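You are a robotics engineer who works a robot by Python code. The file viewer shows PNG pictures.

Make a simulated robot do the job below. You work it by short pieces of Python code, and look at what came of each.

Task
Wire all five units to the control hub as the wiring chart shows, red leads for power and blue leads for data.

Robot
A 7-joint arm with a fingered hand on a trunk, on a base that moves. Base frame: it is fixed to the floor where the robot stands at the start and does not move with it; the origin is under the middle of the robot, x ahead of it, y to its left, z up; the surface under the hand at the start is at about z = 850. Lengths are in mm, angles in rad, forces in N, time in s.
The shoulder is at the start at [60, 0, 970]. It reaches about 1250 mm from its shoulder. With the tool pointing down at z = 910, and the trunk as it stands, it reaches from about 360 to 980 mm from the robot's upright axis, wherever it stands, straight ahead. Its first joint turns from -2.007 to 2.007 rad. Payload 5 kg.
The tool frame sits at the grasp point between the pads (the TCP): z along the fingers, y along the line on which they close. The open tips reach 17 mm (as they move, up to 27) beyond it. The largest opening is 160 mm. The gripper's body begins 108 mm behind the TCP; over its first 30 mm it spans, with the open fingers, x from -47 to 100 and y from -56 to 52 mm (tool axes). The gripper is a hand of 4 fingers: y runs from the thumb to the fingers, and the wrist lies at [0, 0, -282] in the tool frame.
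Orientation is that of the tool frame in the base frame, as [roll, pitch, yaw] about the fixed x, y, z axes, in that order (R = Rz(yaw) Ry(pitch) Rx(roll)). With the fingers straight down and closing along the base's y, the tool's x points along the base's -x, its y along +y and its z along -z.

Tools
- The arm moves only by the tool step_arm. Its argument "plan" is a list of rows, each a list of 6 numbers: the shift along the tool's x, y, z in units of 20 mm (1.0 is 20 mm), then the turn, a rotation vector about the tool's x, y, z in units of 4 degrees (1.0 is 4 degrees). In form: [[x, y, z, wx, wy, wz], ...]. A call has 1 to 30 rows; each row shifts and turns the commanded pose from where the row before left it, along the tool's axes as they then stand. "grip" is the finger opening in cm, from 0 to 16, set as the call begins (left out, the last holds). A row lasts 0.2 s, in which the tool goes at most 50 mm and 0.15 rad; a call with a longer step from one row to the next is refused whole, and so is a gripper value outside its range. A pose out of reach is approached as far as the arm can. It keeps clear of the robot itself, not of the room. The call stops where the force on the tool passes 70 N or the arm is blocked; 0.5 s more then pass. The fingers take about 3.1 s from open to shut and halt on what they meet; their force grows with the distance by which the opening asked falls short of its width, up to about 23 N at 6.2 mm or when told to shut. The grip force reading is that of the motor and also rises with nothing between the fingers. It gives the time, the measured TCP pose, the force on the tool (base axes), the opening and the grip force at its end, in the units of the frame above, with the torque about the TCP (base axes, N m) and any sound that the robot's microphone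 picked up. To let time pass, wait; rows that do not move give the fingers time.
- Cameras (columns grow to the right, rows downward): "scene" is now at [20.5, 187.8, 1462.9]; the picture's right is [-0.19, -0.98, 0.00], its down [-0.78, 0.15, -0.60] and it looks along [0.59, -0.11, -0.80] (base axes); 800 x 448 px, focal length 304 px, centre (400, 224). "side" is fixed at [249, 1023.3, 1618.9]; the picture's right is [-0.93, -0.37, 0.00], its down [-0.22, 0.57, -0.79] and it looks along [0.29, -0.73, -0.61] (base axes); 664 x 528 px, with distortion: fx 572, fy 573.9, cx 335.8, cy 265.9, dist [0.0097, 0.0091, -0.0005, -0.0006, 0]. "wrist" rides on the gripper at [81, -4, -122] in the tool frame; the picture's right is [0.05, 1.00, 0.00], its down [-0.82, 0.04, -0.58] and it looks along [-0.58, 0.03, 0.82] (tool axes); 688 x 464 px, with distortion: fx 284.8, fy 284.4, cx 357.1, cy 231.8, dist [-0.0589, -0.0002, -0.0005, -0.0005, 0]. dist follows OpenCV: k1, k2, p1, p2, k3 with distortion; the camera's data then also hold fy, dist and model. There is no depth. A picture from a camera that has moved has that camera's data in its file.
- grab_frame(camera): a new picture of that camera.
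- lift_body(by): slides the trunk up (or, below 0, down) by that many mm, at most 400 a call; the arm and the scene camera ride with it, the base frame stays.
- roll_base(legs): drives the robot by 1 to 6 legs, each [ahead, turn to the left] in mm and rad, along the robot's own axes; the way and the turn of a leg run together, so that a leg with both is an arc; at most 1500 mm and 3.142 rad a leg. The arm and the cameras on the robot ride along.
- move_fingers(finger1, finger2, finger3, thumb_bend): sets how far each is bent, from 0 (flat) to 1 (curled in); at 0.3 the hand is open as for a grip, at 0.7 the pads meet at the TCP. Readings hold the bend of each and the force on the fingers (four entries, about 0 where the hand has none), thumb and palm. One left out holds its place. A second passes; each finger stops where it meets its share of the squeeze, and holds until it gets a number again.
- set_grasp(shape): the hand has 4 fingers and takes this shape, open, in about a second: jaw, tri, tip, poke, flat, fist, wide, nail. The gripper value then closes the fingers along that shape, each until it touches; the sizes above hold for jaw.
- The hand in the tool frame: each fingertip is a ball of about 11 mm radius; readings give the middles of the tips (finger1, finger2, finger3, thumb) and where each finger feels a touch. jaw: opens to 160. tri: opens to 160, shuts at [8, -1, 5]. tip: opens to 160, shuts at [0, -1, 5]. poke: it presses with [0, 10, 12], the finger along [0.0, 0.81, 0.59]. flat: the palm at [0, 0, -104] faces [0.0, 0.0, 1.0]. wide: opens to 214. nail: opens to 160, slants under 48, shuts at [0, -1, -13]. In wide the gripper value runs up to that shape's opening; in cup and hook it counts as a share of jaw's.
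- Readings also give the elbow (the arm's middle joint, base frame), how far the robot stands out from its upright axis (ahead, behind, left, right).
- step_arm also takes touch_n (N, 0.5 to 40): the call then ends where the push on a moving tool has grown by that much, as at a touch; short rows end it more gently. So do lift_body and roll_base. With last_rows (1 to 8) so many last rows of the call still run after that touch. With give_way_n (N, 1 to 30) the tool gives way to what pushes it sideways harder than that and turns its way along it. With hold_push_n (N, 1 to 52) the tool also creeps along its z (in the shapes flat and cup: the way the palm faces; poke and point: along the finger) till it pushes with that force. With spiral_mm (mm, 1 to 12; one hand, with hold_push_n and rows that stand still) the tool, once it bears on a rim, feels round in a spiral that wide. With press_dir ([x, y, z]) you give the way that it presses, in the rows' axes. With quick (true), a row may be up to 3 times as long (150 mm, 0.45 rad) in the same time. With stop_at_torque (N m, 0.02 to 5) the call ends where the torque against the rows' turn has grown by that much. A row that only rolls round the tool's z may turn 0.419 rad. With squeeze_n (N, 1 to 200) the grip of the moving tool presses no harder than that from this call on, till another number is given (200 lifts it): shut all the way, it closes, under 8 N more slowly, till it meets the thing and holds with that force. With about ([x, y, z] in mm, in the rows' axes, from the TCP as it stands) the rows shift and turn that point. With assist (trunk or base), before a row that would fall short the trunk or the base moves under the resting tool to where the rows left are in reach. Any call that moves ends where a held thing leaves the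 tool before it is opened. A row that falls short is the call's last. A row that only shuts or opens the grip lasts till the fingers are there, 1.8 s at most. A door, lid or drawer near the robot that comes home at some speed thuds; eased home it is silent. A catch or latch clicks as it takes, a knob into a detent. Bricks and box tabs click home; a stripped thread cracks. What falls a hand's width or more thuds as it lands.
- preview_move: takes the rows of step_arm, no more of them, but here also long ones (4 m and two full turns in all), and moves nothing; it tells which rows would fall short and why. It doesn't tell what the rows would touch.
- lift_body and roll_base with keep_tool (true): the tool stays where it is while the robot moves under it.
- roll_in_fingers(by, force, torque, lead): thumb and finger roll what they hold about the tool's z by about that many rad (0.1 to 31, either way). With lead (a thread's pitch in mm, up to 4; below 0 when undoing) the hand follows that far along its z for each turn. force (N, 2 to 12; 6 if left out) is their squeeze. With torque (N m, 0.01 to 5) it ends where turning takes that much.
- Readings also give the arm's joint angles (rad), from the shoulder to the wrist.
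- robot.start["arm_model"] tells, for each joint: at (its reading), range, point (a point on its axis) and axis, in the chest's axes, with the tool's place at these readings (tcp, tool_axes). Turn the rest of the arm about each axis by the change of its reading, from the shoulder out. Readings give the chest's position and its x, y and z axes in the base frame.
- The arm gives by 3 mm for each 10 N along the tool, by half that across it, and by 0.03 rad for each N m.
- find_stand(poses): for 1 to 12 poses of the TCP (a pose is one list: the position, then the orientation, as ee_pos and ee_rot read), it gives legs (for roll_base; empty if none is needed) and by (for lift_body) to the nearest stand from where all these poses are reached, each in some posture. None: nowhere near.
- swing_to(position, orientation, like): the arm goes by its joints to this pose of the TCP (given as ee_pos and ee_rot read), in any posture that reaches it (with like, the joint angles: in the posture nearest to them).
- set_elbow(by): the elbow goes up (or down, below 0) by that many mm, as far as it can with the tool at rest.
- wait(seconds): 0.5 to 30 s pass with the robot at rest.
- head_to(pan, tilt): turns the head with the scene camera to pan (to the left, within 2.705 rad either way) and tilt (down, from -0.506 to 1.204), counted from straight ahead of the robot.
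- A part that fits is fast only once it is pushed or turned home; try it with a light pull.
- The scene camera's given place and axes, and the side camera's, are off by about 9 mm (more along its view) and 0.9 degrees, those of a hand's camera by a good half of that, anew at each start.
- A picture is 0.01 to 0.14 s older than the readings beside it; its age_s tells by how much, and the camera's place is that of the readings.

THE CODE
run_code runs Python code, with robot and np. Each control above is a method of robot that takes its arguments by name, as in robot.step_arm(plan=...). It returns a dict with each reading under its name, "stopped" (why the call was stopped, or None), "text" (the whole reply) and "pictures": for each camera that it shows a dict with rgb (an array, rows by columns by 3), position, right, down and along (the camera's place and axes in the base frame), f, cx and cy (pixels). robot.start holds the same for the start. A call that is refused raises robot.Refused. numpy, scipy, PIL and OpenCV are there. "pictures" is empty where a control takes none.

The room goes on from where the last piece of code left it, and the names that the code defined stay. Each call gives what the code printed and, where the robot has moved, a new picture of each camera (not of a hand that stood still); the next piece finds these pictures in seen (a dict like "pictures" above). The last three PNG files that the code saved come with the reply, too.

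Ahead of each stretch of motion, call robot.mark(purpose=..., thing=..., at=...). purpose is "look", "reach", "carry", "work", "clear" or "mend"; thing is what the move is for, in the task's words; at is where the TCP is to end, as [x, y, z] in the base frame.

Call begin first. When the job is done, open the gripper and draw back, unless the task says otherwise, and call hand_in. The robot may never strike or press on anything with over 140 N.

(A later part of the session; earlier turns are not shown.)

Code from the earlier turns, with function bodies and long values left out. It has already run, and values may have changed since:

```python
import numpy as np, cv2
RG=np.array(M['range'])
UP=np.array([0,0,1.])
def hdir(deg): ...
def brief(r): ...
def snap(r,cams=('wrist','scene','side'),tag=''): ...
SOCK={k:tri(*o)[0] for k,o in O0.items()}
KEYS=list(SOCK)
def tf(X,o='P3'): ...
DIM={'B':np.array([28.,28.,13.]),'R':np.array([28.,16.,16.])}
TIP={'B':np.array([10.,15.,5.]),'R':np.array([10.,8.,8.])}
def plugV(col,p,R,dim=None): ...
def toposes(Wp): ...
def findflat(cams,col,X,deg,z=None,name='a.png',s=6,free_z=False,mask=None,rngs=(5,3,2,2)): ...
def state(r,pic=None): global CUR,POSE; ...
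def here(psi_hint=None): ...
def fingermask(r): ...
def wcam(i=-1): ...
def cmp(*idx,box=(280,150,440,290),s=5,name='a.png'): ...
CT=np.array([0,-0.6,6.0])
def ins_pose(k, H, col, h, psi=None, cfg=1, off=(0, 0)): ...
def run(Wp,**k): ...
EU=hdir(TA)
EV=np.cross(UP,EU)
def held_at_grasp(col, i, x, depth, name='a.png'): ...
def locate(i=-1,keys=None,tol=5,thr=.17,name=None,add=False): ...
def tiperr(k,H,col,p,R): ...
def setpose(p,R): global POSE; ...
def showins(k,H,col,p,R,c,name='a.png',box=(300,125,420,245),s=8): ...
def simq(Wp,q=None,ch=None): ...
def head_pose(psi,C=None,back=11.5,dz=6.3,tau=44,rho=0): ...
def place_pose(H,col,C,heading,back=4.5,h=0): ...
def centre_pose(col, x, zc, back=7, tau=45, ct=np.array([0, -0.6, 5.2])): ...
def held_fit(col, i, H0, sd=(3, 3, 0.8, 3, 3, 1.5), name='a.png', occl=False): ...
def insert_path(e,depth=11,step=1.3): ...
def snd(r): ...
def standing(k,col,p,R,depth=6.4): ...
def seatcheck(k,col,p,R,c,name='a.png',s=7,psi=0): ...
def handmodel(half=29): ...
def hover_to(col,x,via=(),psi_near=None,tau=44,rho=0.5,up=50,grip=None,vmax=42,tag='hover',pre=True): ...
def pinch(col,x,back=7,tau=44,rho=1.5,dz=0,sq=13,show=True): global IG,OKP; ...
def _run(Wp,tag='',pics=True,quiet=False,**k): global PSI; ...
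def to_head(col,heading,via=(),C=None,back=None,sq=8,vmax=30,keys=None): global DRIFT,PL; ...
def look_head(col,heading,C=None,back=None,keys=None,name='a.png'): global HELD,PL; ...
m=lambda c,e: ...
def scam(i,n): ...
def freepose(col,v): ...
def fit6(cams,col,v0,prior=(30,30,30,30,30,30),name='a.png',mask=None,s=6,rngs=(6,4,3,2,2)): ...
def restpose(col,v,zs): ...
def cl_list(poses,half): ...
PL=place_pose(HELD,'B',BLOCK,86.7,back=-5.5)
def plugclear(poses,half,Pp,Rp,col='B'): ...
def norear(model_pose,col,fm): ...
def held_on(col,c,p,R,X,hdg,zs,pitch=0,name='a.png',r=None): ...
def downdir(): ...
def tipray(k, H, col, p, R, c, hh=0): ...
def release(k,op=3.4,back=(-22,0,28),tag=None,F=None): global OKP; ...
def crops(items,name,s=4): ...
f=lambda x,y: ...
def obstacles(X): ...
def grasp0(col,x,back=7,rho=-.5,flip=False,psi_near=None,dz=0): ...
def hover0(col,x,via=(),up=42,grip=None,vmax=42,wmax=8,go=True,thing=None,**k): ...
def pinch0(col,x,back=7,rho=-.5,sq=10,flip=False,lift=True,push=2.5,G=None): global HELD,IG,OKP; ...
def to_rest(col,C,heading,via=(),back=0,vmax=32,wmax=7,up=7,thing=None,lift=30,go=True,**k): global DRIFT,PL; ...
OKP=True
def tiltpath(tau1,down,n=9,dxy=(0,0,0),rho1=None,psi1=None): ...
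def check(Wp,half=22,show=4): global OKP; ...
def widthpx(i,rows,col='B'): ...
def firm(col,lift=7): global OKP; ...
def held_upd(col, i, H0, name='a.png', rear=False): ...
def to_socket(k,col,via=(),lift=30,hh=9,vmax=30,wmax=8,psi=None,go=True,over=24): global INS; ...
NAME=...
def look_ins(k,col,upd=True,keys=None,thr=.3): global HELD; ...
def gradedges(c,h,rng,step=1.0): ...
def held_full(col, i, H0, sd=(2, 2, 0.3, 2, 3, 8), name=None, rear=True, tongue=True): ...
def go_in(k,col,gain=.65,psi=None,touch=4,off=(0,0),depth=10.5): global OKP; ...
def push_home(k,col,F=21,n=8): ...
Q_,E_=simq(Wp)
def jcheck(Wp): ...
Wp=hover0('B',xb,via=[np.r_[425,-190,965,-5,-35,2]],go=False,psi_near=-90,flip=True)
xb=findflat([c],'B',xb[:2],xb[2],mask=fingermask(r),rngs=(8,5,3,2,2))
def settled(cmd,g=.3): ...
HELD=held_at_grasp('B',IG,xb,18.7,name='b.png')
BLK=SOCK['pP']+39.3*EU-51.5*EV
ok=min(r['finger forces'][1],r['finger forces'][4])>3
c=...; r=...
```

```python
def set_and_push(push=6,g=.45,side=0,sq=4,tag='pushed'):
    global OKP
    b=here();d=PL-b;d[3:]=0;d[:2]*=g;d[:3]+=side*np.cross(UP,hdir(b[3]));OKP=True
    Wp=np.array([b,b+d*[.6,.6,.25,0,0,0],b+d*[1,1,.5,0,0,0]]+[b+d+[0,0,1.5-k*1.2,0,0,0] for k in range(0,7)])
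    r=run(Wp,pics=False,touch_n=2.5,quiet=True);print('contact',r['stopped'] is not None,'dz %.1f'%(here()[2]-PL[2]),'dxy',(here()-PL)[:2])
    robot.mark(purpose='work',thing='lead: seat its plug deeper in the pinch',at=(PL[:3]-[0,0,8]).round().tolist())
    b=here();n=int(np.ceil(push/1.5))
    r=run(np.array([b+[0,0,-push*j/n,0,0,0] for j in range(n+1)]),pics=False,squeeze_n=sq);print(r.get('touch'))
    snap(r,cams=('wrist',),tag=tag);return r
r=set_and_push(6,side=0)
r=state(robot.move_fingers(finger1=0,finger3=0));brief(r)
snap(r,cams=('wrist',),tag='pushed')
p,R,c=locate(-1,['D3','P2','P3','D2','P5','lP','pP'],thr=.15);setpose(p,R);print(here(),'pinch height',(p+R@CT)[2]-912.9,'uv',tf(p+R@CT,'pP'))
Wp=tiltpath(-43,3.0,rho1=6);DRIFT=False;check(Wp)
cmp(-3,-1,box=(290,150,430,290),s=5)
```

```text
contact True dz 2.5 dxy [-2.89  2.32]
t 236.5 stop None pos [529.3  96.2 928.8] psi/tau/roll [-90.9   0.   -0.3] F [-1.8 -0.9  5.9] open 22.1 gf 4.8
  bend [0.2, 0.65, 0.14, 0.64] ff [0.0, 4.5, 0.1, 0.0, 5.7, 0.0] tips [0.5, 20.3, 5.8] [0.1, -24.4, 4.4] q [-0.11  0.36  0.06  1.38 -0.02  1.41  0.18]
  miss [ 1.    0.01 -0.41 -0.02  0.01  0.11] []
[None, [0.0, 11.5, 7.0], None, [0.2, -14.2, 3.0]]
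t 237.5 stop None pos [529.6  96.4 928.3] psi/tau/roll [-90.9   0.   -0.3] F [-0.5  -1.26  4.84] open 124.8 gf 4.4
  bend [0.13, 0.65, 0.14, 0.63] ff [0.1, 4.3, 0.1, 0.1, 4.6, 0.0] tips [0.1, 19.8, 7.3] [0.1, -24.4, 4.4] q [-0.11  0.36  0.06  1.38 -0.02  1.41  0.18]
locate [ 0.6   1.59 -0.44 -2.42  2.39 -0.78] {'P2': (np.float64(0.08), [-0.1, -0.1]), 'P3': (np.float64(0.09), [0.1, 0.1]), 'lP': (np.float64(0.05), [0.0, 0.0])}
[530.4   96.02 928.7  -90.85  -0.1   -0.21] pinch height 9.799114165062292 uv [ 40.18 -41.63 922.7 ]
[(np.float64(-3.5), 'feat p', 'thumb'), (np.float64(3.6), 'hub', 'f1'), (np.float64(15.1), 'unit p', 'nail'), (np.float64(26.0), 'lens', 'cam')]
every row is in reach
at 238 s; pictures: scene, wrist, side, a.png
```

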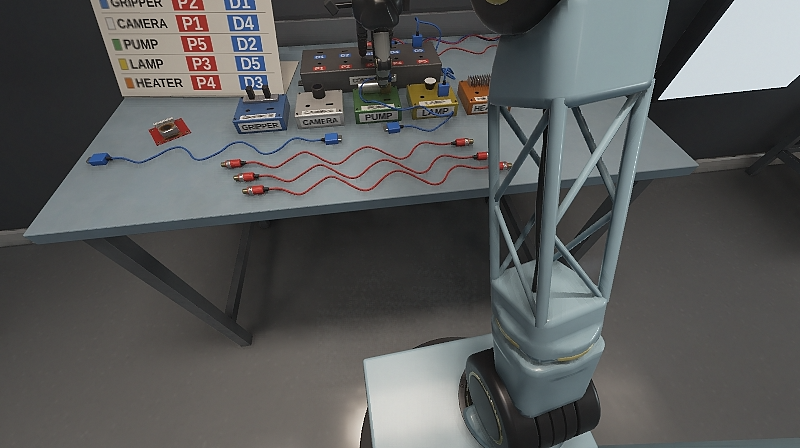

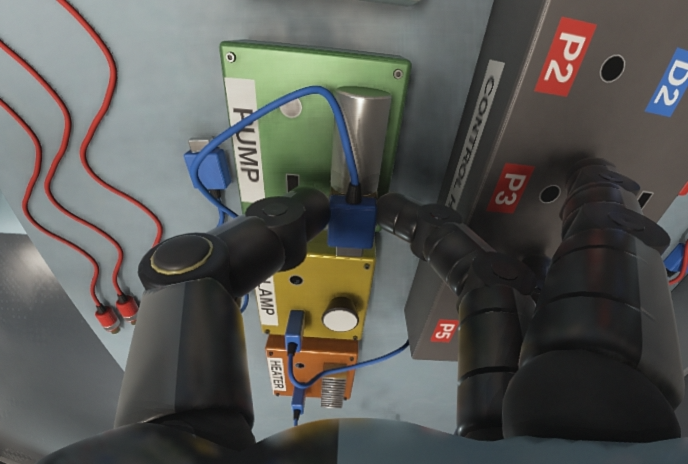

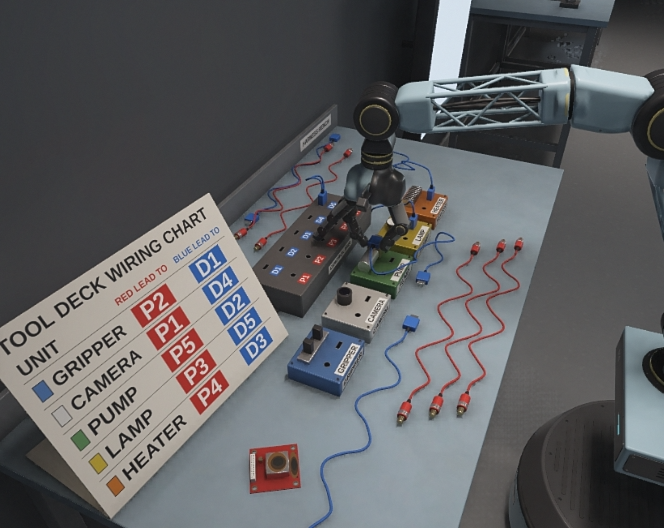

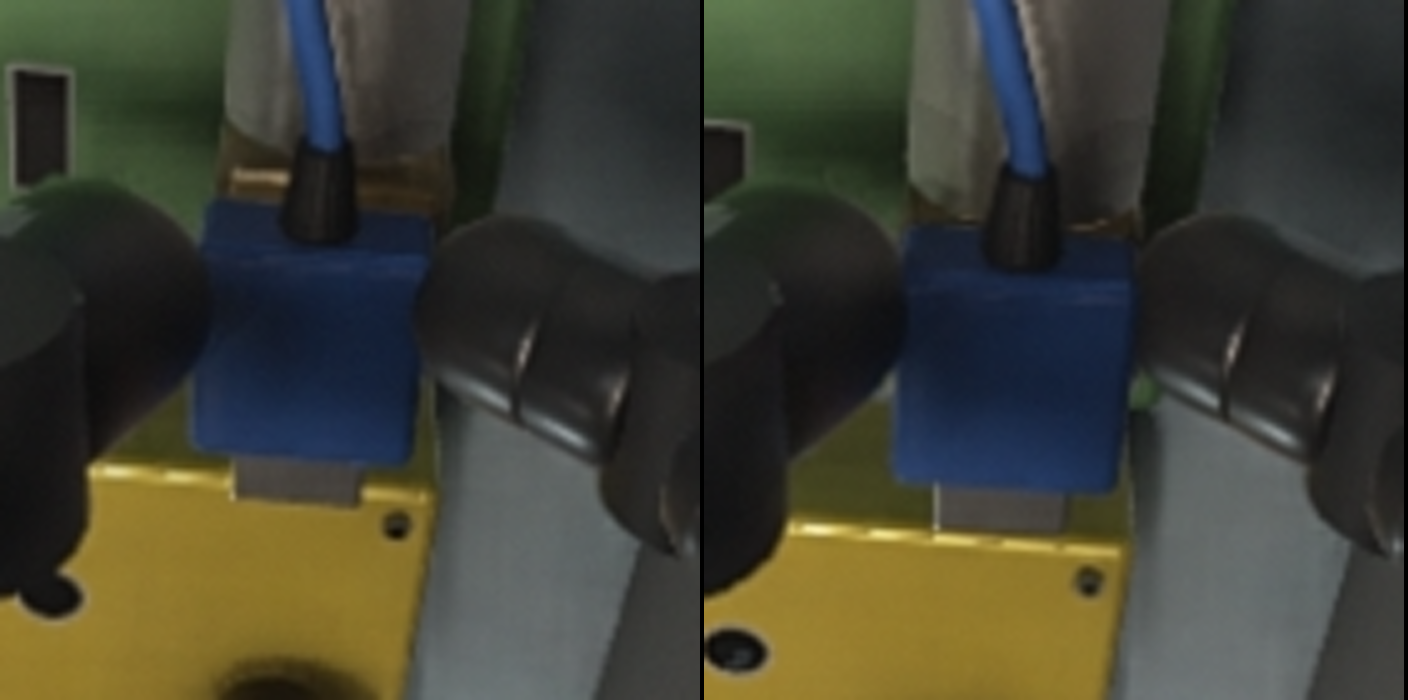

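```python
P_keep=POSE
r=state(robot.move_fingers(finger1=0,finger3=0));brief(r);print(r['fingertips']);setpose(*P_keep)
```

```text
t 238.4 stop None pos [529.6  96.3 928.3] psi/tau/roll [-90.9   0.   -0.3] F [-0.41 -0.98  4.77] open 129.6 gf 4.6
  bend [0.08, 0.65, 0.09, 0.63] ff [0.0, 4.3, 0.1, 0.0, 4.7, 0.1] tips [0.1, 19.8, 7.3] [0.1, -24.4, 4.4] q [-0.11  0.36  0.06  1.38 -0.02  1.41  0.18]
[[30.6, 115.7, -7.0], [0.1, 19.8, 7.3], [-30.5, 115.0, -7.3], [0.1, -24.4, 4.4]]
at 238 s; pictures: scene, wrist, side
```

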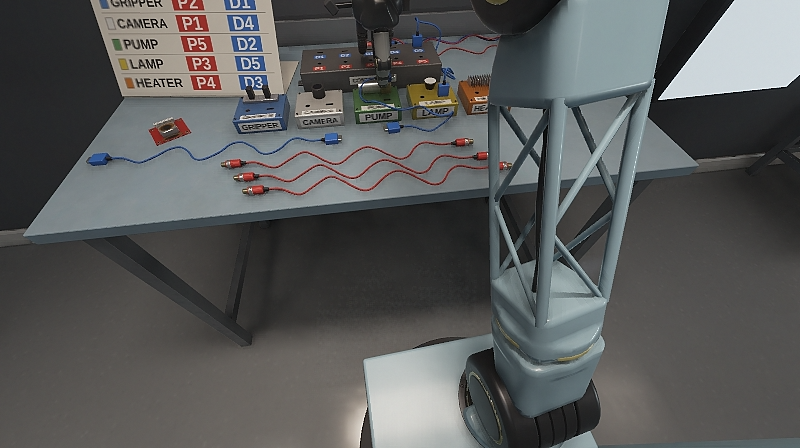

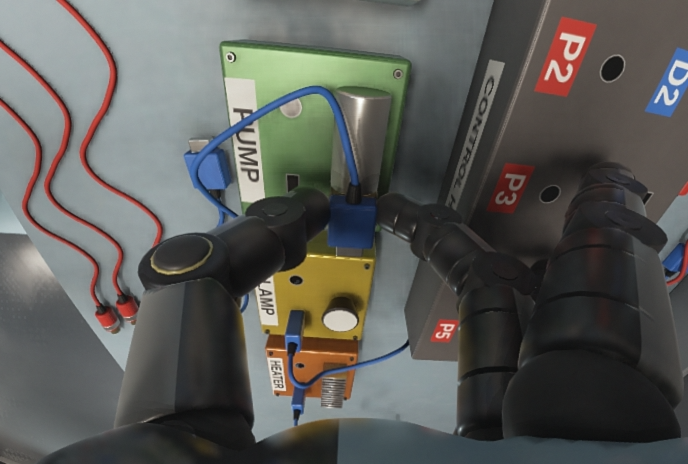

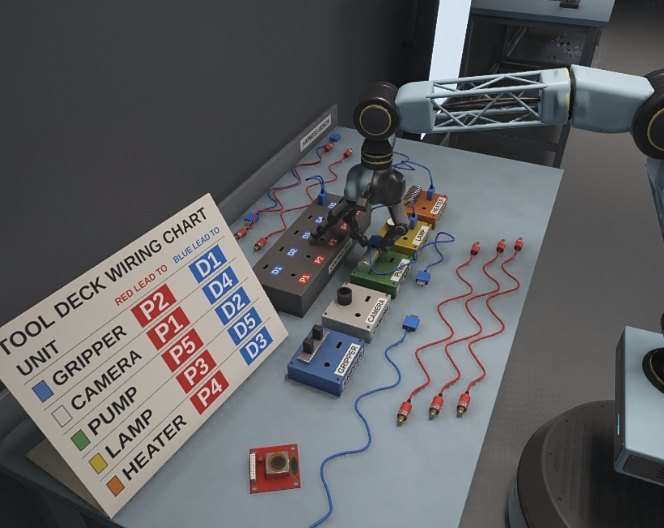

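```python
Wp=tiltpath(-44,1.0,rho1=7.5);OKP=True
r=run(Wp,pics=False);print(r.get('touch'));snap(r,cams=('wrist',),tag='tilted')
p,R,c=locate(-1,None,thr=.15);setpose(p,R);print(here(),'pinch height',(p+R@CT)[2]-914.3)
cmp(-2,-1,box=(290,150,430,290),s=6)
```

```text
t 240.7 stop None pos [528.8 100.8 924.8] psi/tau/roll [-91.  -43.9   7.4] F [-0.6  0.2  0. ] open 121.4 gf 2.7
  bend [0.14, 0.66, 0.13, 0.64] ff [0.1, 2.4, 0.0, 0.1, 2.5, 0.0] tips [0.2, 18.0, 6.5] [0.6, -23.9, 4.1] q [-0.48  0.45 -0.06  1.42 -0.7   1.56  0.6 ]
  miss [-1.84  0.97 -0.18 -0.31  0.2  -0.15] []
[None, [-0.4, 10.1, 6.0], None, [1.7, -15.9, 4.3]]
locate [ 1.68  0.91  1.34 -1.05  0.51  0.95] {'D3': (np.float64(0.07), [-0.0, 0.0]), 'P4': (np.float64(0.06), [0.1, -0.0])}
[530.21  98.96 926.17 -91.14 -43.86   7.41] pinch height 7.500893280812193
at 241 s; pictures: scene, wrist, side, a.png
```

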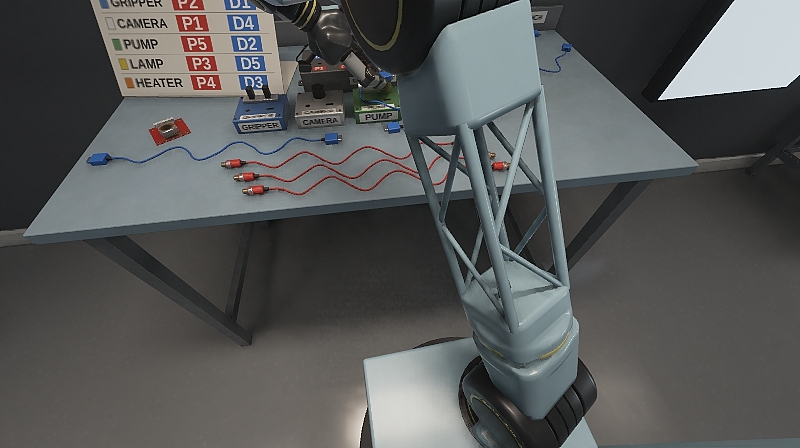

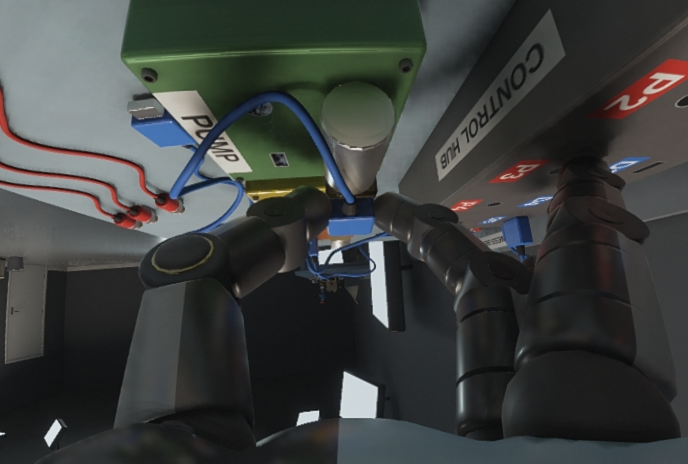

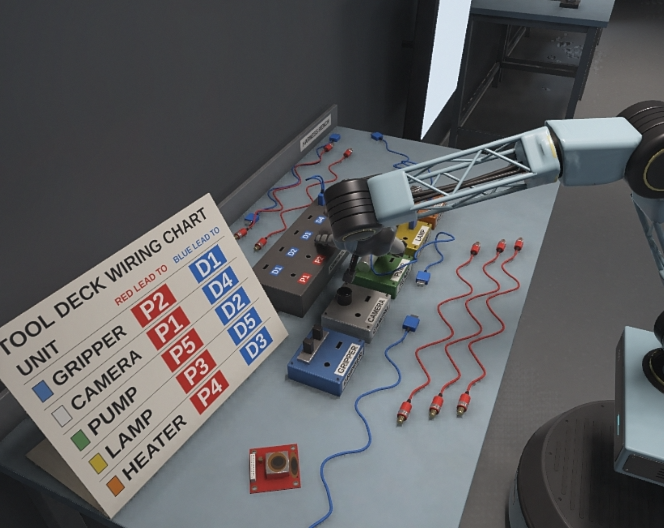

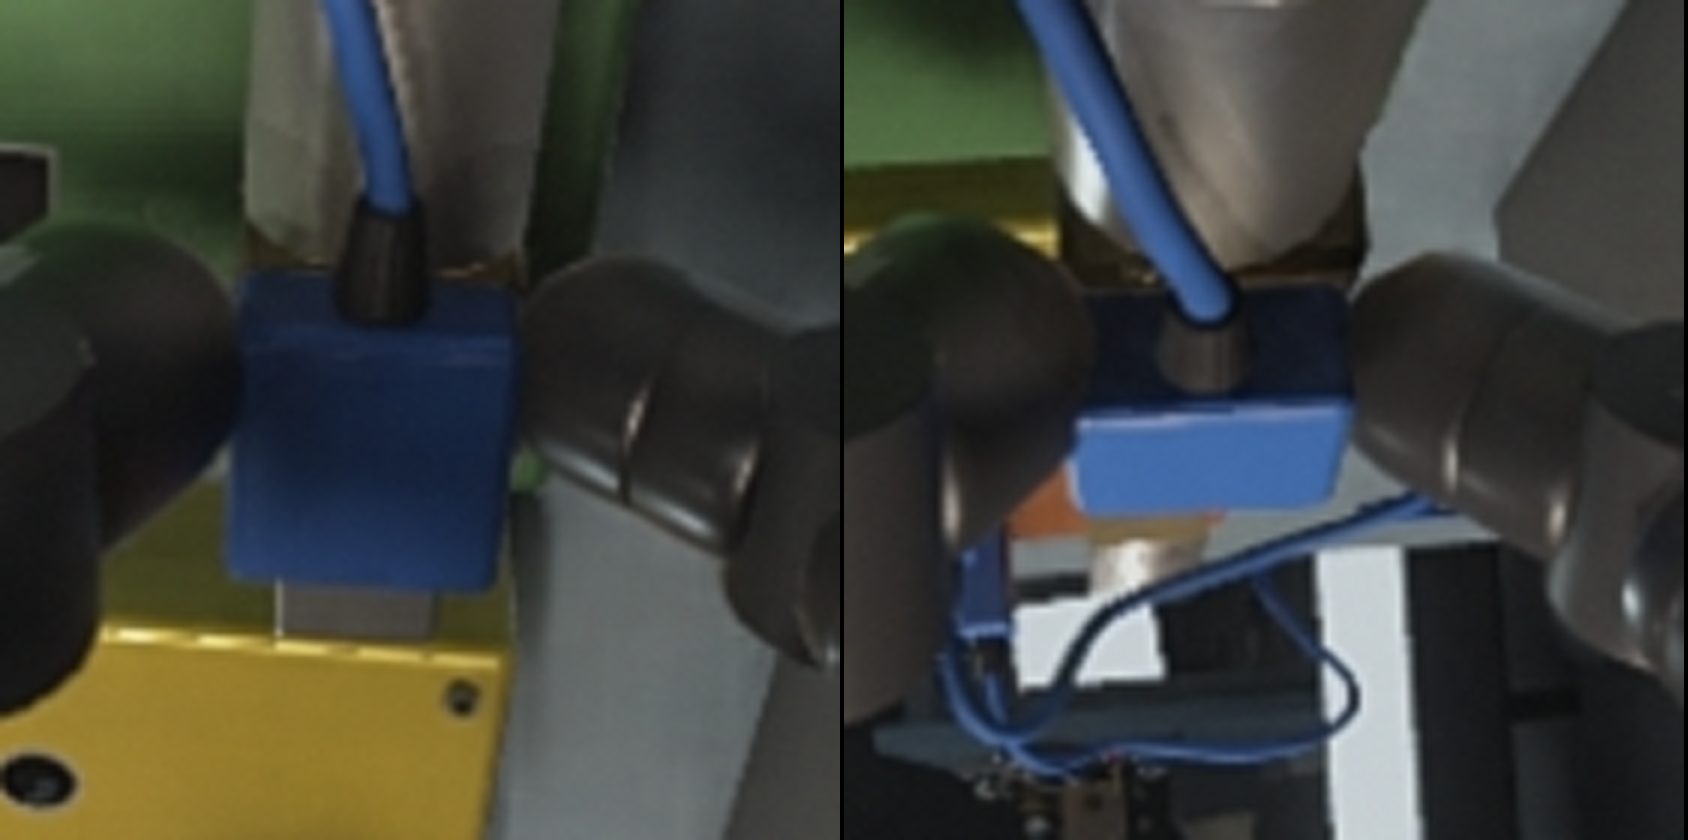

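```python
X=BLK+3*EV
v=fit6([c],'B',[X[0],X[1],923,267,-9,0],prior=(3,1.0,3,5,10,5),name='a.png',mask=fingermask(r),rngs=(5,3,2,2))
Pp,Rp,_=freepose('B',v);print(tf(Pp,'pP'),[np.round(Rp.T@(p+R@np.array(CUR['fingertips'][k])-Pp),1) for k in(1,3)],min(V[:,2].min() for V in plugV('B',Pp,Rp)),CUR['fingertips'])
```

```text
plug6 [527.07  81.38 922.61 266.71  -7.99   1.81] err 0.12 [68]
[ 38.33 -56.4  922.61] [array([-13.8,  20.8,   2.4]), array([-14.7, -21.1,  -0.2])] 914.1373933494301 [[30.0, 109.1, -2.1], [0.2, 18.0, 6.5], [-29.9, 110.8, -3.9], [0.6, -23.9, 4.1]]
at 241 s; pictures: a.png
```

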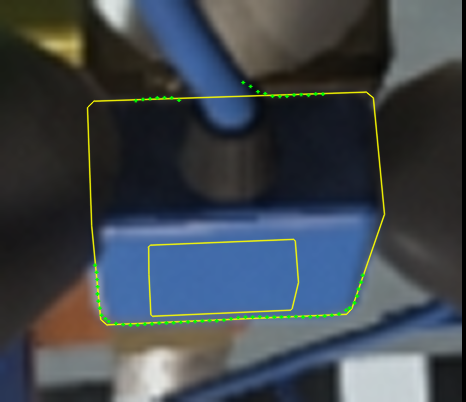

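```python
Wp=tiltpath(-45,2.0,n=3,rho1=8.6,dxy=1.0*hdir(267));OKP=True
r=run(Wp,pics=False);print(r.get('touch'));snap(r,cams=('wrist',),tag='tilted')
p,R,c=locate(-1,None,thr=.15);setpose(p,R);print(here(),'pinch height',(p+R@CT)[2]-914.3)
v=fit6([c],'B',v,prior=(3,1.0,3,5,10,5),name=None,mask=fingermask(r),rngs=(5,3,2,2))
Pp,Rp,_=freepose('B',v);print(tf(Pp,'pP'),[np.round(Rp.T@(p+R@np.array(CUR['fingertips'][k])-Pp),1) for k in(1,3)])
cmp(-2,-1,box=(290,150,430,290),s=6)
```

```text
t 241.8 stop None pos [528.8  99.2 923.7] psi/tau/roll [-90.8 -45.2   8.2] F [ 0.2 -0.1  2.8] open 123.2 gf 2.5
  bend [0.14, 0.66, 0.09, 0.64] ff [0.3, 2.6, 0.1, 0.0, 2.4, 0.0] tips [-0.2, 19.0, 6.3] [0.2, -24.7, 3.6] q [-0.47  0.45 -0.03  1.44 -0.74  1.56  0.63]
  miss [-2.6   3.51 -0.75  0.34 -0.19 -0.39] []
[[36.6, 108.7, 4.5], [0.1, 10.0, 6.8], None, [1.0, -15.7, 4.5]]
locate [ 2.25  0.91  2.46 -0.79  0.37  1.35] {'D3': (np.float64(0.07), [-0.1, 0.0]), 'P4': (np.float64(0.08), [0.1, -0.0])}
[530.27  98.29 923.55 -90.8  -45.24   8.3 ] pinch height 4.987252193843688
plug6 [526.93  81.36 920.47 268.7   -0.54  -0.54] err 0.16 [70]
[ 38.19 -56.43 920.47] [array([-12.5,  22.4,   1.9]), array([-14.4, -21.1,  -3.2])]
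at 242 s; pictures: scene, wrist, side, a.png
```

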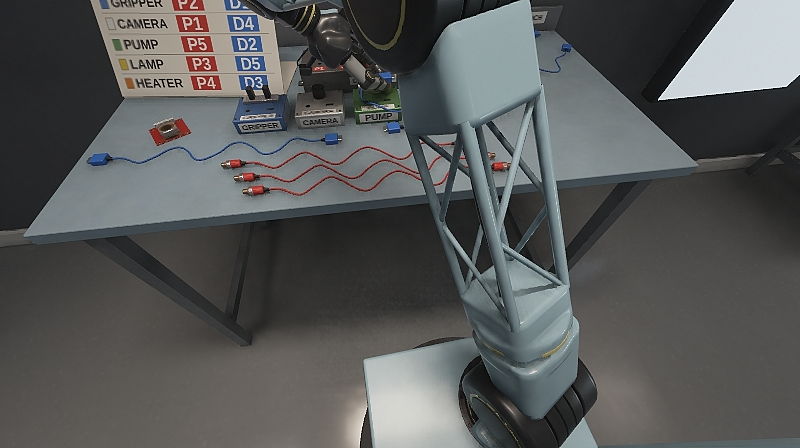

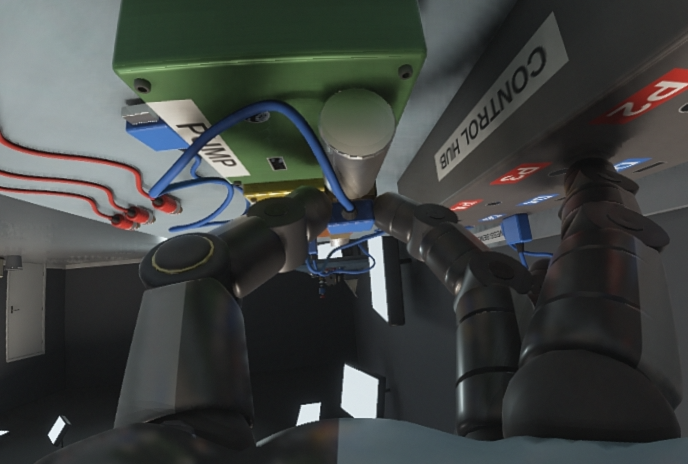

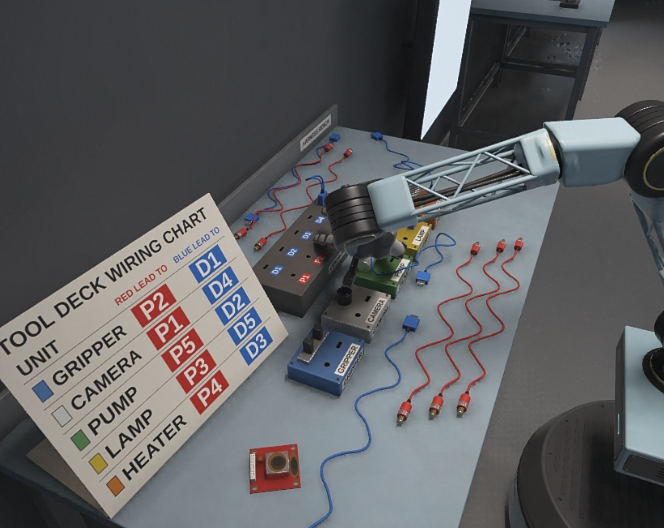

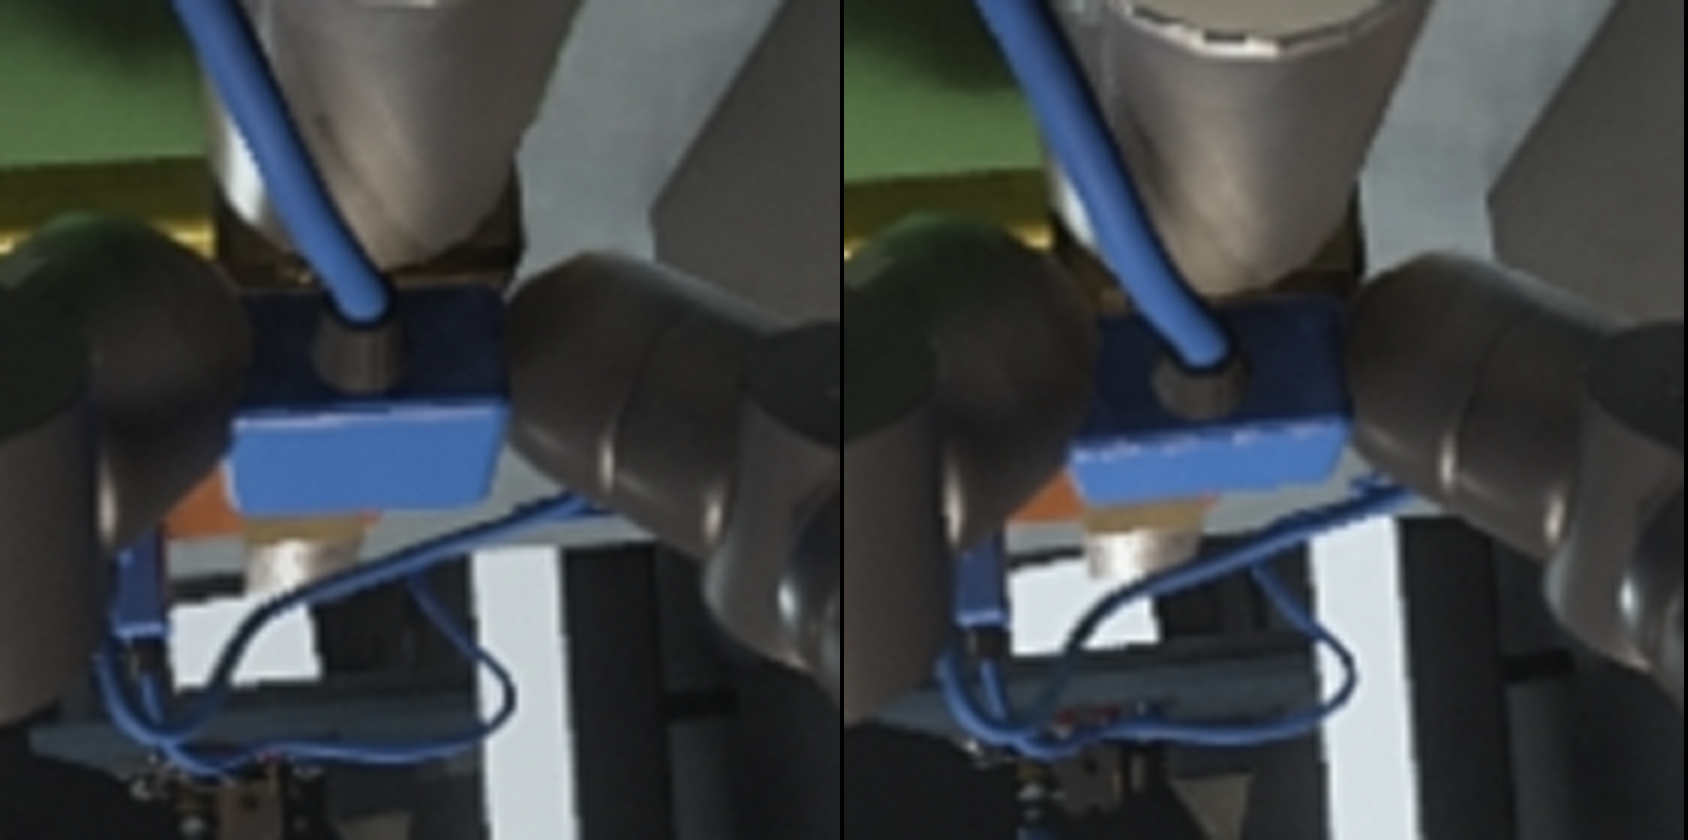

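```python
H_on=(R.T@(Pp-p),R.T@Rp);H_on=(H_on[0]-2.5*H_on[1][:,0],H_on[1])
b=here();OKP=True
r=run(np.array([b+[0,0,z,0,0,0] for z in(0,.3,.8,1.5,5,11,16)]),pics=False,grip=0,squeeze_n=200);print(r.get('touch'))
r=state(robot.move_fingers(finger1=0,finger3=0));brief(r);print(r.get('touch'))
snap(r,cams=('wrist',),tag='firm')
p,R,c=locate(-1,None,thr=.15);setpose(p,R);print(here())
HELD=held_full('B',-1,H_on,sd=(1,2,2,4,3,8),name='a.png',tongue=False);cmp(-2,-1,box=(290,150,430,290),s=6,name='b.png')
```

```text
t 243.4 stop None pos [528.5 100.9 938.6] psi/tau/roll [-90.7 -45.2   8.2] F [-0.5 -0.3  0. ] open 19.2 gf 23.0
  bend [0.18, 0.68, 0.22, 0.64] ff [0.1, 19.3, 0.0, 0.0, 19.5, 0.0] tips [-0.6, 16.5, 5.5] [-0.1, -23.2, 2.9] q [-0.47  0.44 -0.03  1.41 -0.74  1.58  0.61]
  miss [-2.09  0.34 -1.05 -0.09  0.04 -0.04] []
[None, [-1.3, 9.6, 4.5], None, [0.9, -16.4, 2.9]]
t 244.3 stop None pos [528.5 100.9 938.6] psi/tau/roll [-90.7 -45.2   8.2] F [-0.33  0.07  0.01] open 115.1 gf 19.9
  bend [0.18, 0.68, 0.07, 0.64] ff [0.0, 19.4, 0.0, 0.1, 19.6, 0.0] tips [-0.6, 16.5, 5.5] [-0.1, -23.2, 2.9] q [-0.47  0.44 -0.03  1.41 -0.74  1.58  0.61]
[None, [-0.6, 8.9, 4.6], None, [1.1, -16.7, 3.6]]
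locate [ 1.96 -0.16  0.98 -1.26 -0.48 -0.13] {'D3': (np.float64(0.09), [-0.1, -0.0]), 'P4': (np.float64(0.08), [0.5, -0.1]), 'P5': (np.float64(0.08), [-0.1, 0.1])}
[530.21  97.78 938.45 -90.9  -45.29   8.25]
full [ 0.12 -0.29  0.92  2.19 -0.45  0.17  0.02] held [-8.97 -3.78 11.61] axis [-0.71 -0.02  0.7 ] w [0.07 0.99 0.09] 30 0 err 0.14
at 244 s; pictures: scene, wrist, side, a.png, b.png
```

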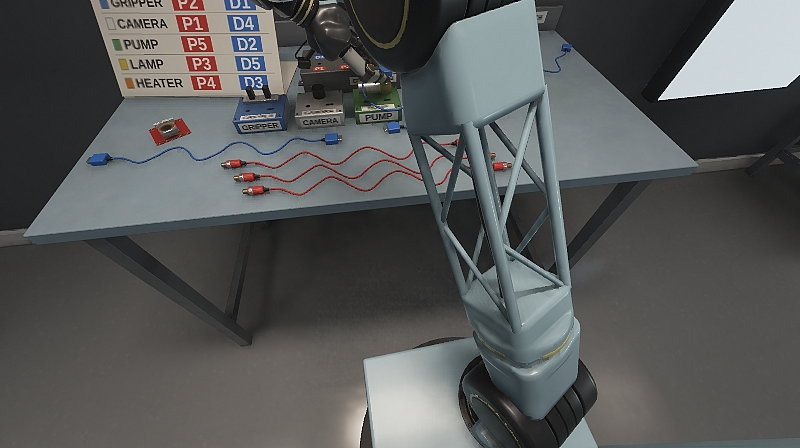

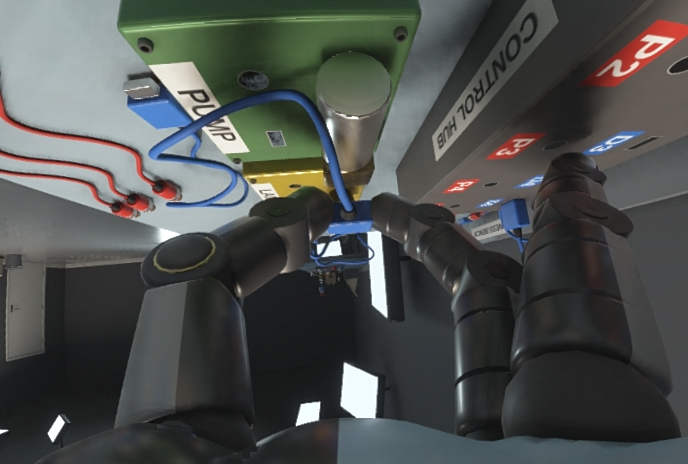

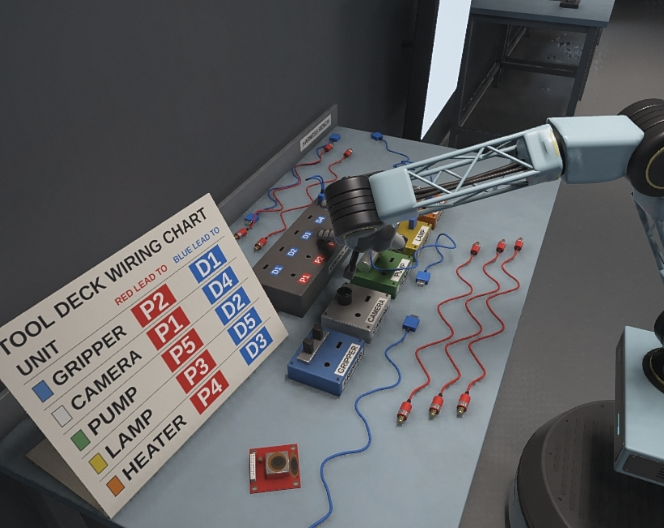

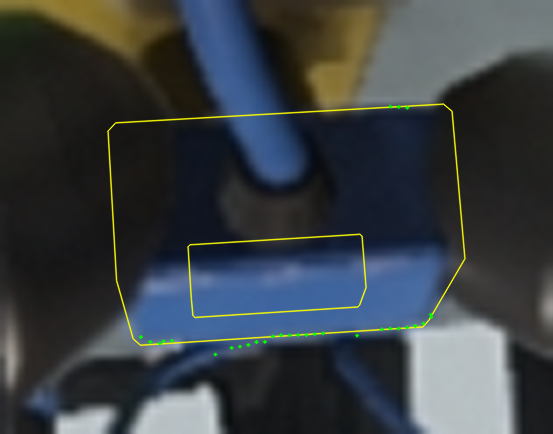

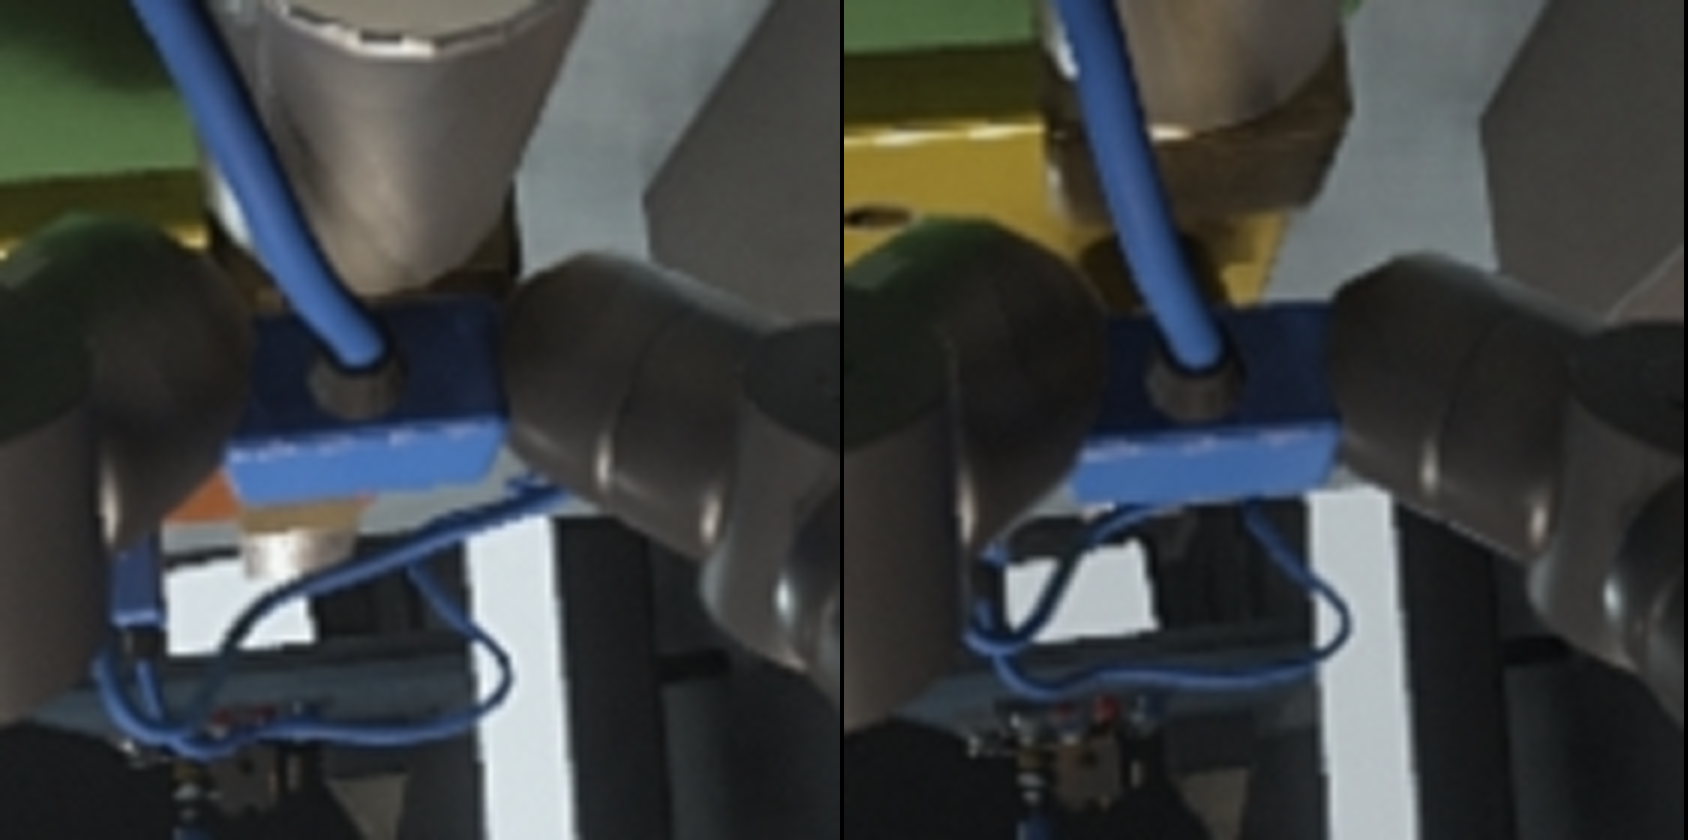

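```python
Wp=to_socket('cD','B',via=[np.r_[510,170,985,-140,0,4]],lift=25,go=False);jcheck(Wp)
robot.mark(purpose='carry',thing='blue lead to socket CAMERA data',at=INS[:3].round().tolist())
r=run(Wp,tag='hover cD')
p,R,c=locate(-1,None,thr=.2);setpose(p,R)
Hx=held_full('B',-1,HELD,sd=(1,2,2,4,3,8),name='b.png',tongue=False)
e=tiperr('cD',Hx,'B',p,R);showins('cD',Hx,'B',p,R,c,box=(295,170,415,290),s=7)
```

```text
ins [ 494.47  221.32  933.94 -189.96   45.25    0.88] [(np.float64(4.8), 'lens', 'nail'), (np.float64(9.2), 'unit p', 'f3'), (np.float64(9.6), 'unit c', 'nail'), (np.float64(35.5), 'feat p', 'f1')]
clear: feat p/thumb 7.9@0, feat p/nail 9.1@0, feat p/f2 15.2@0, lens/nail 20.2@21
21 rows; every row is in reach
joint margins [1.38 0.35 2.49 0.61 2.02 0.29 0.17] j2min 0.03 ikerr 0.000 end [-0.58  0.05 -0.05  1.95 -0.85  0.68  2.83]
t 249.7 stop None pos [493.3 222.5 933.4] psi/tau/roll [170.   45.2   0.6] F [-0.2 -0.1 -0.3] open 114.7 gf 19.3
  bend [0.18, 0.68, 0.05, 0.64] ff [0.0, 19.5, 0.1, 0.0, 19.5, 0.1] tips [-0.6, 16.5, 5.5] [-0.1, -23.2, 2.9] q [-0.58  0.05 -0.04  1.95 -0.85  0.68  2.83]
  miss [-0.42  2.3   1.06  0.03  0.   -0.38] []
locate [ 3.58  0.23  0.08 -0.41  0.34  0.49] {'P1': (np.float64(0.07), [0.1, 0.0]), 'P2': (np.float64(0.07), [0.1, 0.0]), 'P3': (np.float64(0.05), [-0.1, 0.0]), 'P4': (np.float64(0.06), [0.0, -0.1]), 'P5': (np.float64(0.05), [0.0, -0.0]), 'gP': (np.float64(0.03), [-0.1, 0.0]), 'gD': (np.float64(0.13), [0.2, 0.0]), 'pP': (np.float64(0.1), [0.1, -0.1]), 'lP': (np.float64(0.12), [-0.2, 0.2])}
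full [ 0.   -0.24 -0.01  0.22 -0.38  0.46 -0.  ] held [-8.92 -4.11 11.65] axis [-0.7  -0.02  0.71] w [0.06 0.99 0.09] 41 0 err 0.12
tip rel. socket (u,v,h) [-0.81 -0.62 10.12] lean u,v [0.48 0.74] yaw -0.2
at 250 s; pictures: scene, wrist, side, b.png, a.png
```

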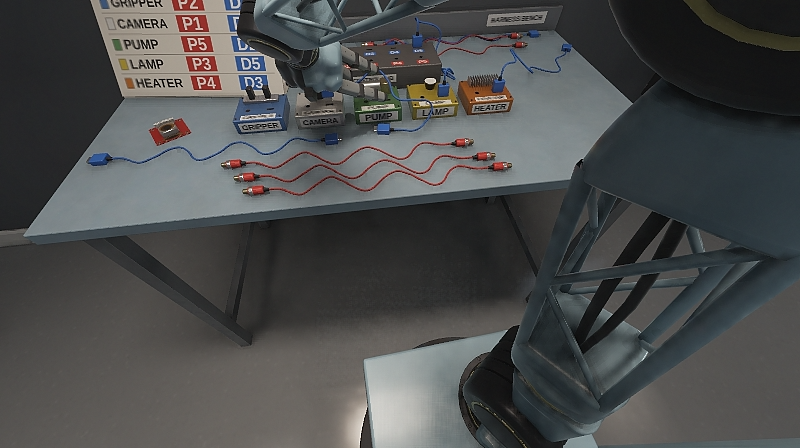

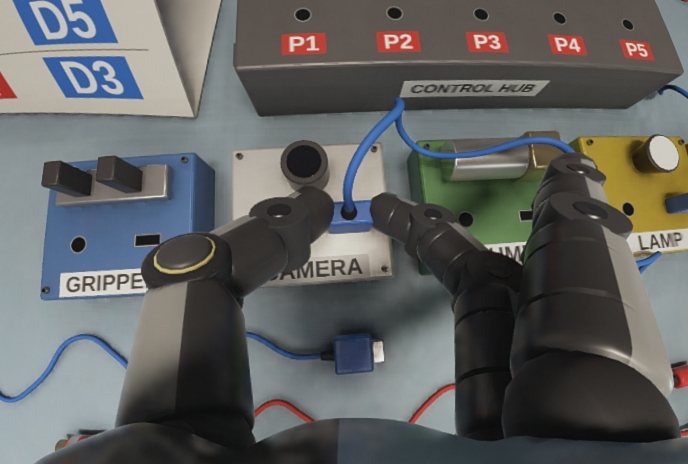

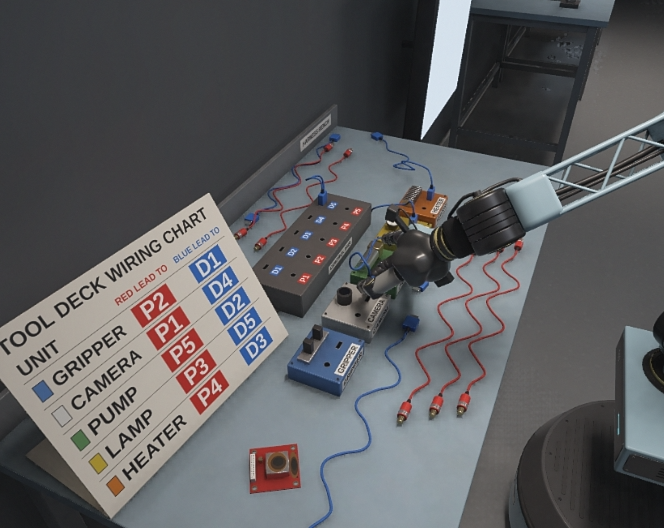

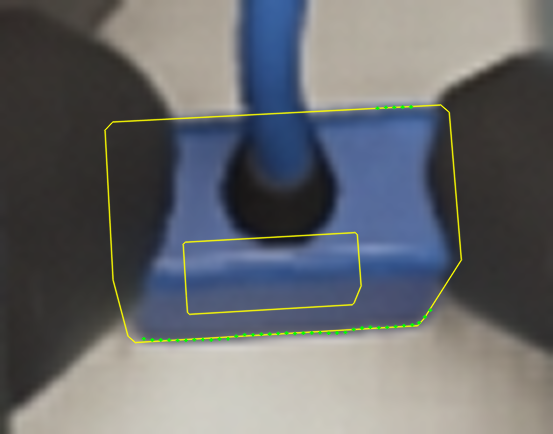

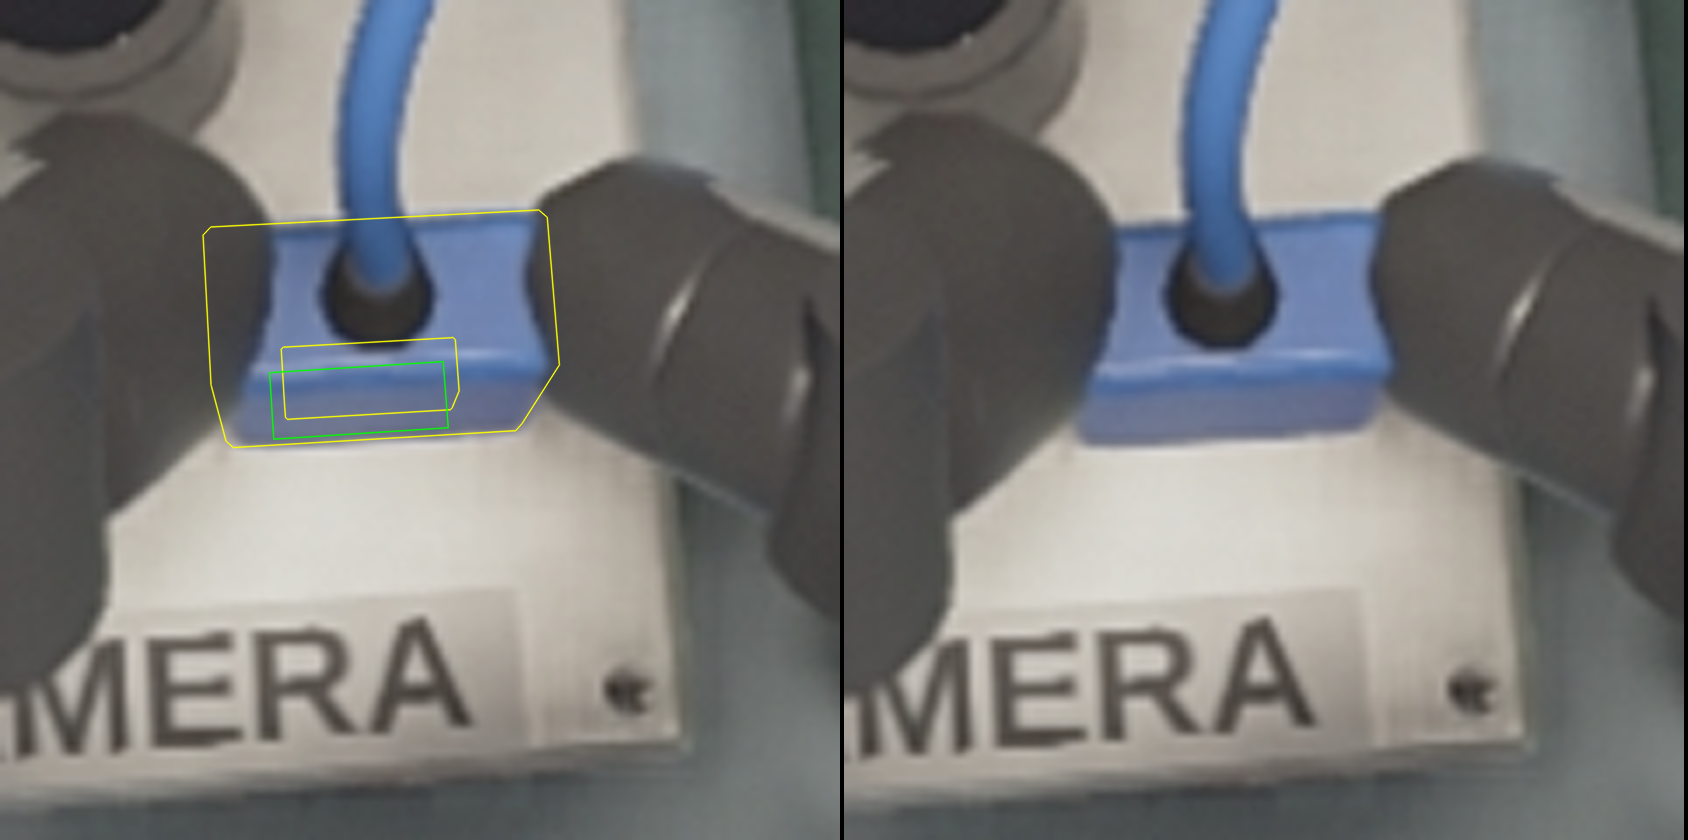

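```python
HELD=Hx
def go_in(k,col,gain=.65,psi=None,touch=4,off=(0,0),depth=10.5):
    global OKP
    v=here();b=v.copy();b[:2]=gain*v[:2]+(1-gain)*INS[:2]
    p,R=POSE;h0=(p+R@HELD[0]+R@HELD[1][:,0]*(DIM[col][0]/2+TIP[col][0])-SOCK[k])[2]
    T=ins_pose(k,HELD,col,0,psi=psi,off=off);T[3]+=360*np.round((b[3]-T[3])/360);print('correction',np.round(T-b+[0,0,h0,0,0,0],1),cl_list(toposes([T+[0,0,-TIP[col][0]-1.5,0,0,0]]),22 if col=='B' else 17)[:3])
    n=max(3,int(np.abs(T-b)[3:].max()/2.5)+1);A=T+[0,0,3.5,0,0,0]
    Wp=np.array([b+(A-b)*j/n for j in range(n+1)]+[T+[0,0,z,0,0,0] for z in np.arange(2.3,-depth,-1.3)]);OKP=True
    robot.mark(purpose='work',thing={'B':'blue lead','R':'red lead'}[col]+' into socket '+NAME.get(k,k),at=(T[:3]-[0,0,9]).round().tolist())
    r=run(Wp,tag='in '+k,touch_n=touch)
    p,R,c=locate(-1,[q for q in KEYS if q!=k],thr=.25);setpose(p,R);e=tiperr(k,HELD,col,p,R)
    if HELD[1][0,0]>0: tipray(k,HELD,col,p,R,c)
    showins(k,HELD,col,p,R,c,s=6,box=insbox());return e
def insbox(): return (300,125,420,245) if HELD[1][0,0]>0 else (295,170,415,290)
def push_home(k,col,F=21,n=8):
    r=state(robot.step_arm(plan=[[0]*6]*n,hold_push_n=F,press_dir=downdir()));brief(r);print(r['force'],snd(r),r.get('touch'))
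    snap(r,cams=('wrist',),tag='home '+k)
    p,R,c=locate(-1,[q for q in KEYS if q!=k],thr=.25);setpose(p,R);e=tiperr(k,HELD,col,p,R);showins(k,HELD,col,p,R,c,s=6,box=insbox());return e
e=go_in('cD','B',off=(0,.3))
```

```text
correction [ 0.8  0.9  0.1  0.2 -0.4  0.8] [(np.float64(4.9), 'lens', 'nail'), (np.float64(8.4), 'unit c', 'nail'), (np.float64(9.2), 'unit p', 'f3')]
t 252.7 stop stopped in row 12: the force on the tool changed by as much as was asked; the commanded pose now lies on the row's line, as far along as the tool got pos [495.3 223.5 918.6] psi/tau/roll [170.   45.3   1.2] F [-0.7 -0.3  1.6] open 114.6 gf 20.1
  bend [0.18, 0.68, 0.05, 0.64] ff [0.1, 20.1, 0.0, 0.0, 19.7, 0.0] tips [-0.6, 16.5, 5.5] [-0.1, -23.2, 2.9] q [-0.58  0.07 -0.04  1.96 -0.88  0.66  2.87]
  miss [ 2.18  3.4   4.88 -0.21  0.41 -0.23] []
locate [ 3.74  0.59  0.04 -0.34 -0.73  0.46] {'P5': (np.float64(0.06), [-0.0, -0.0]), 'gP': (np.float64(0.04), [-0.1, 0.1]), 'gD': (np.float64(0.07), [0.1, -0.1]), 'pP': (np.float64(0.07), [0.1, 0.0]), 'lP': (np.float64(0.02), [-0.0, 0.1])}
tip rel. socket (u,v,h) [ 1.35  0.38 -4.43] lean u,v [0.42 0.22] yaw -0.2
at 253 s; pictures: scene, wrist, side, a.png
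```

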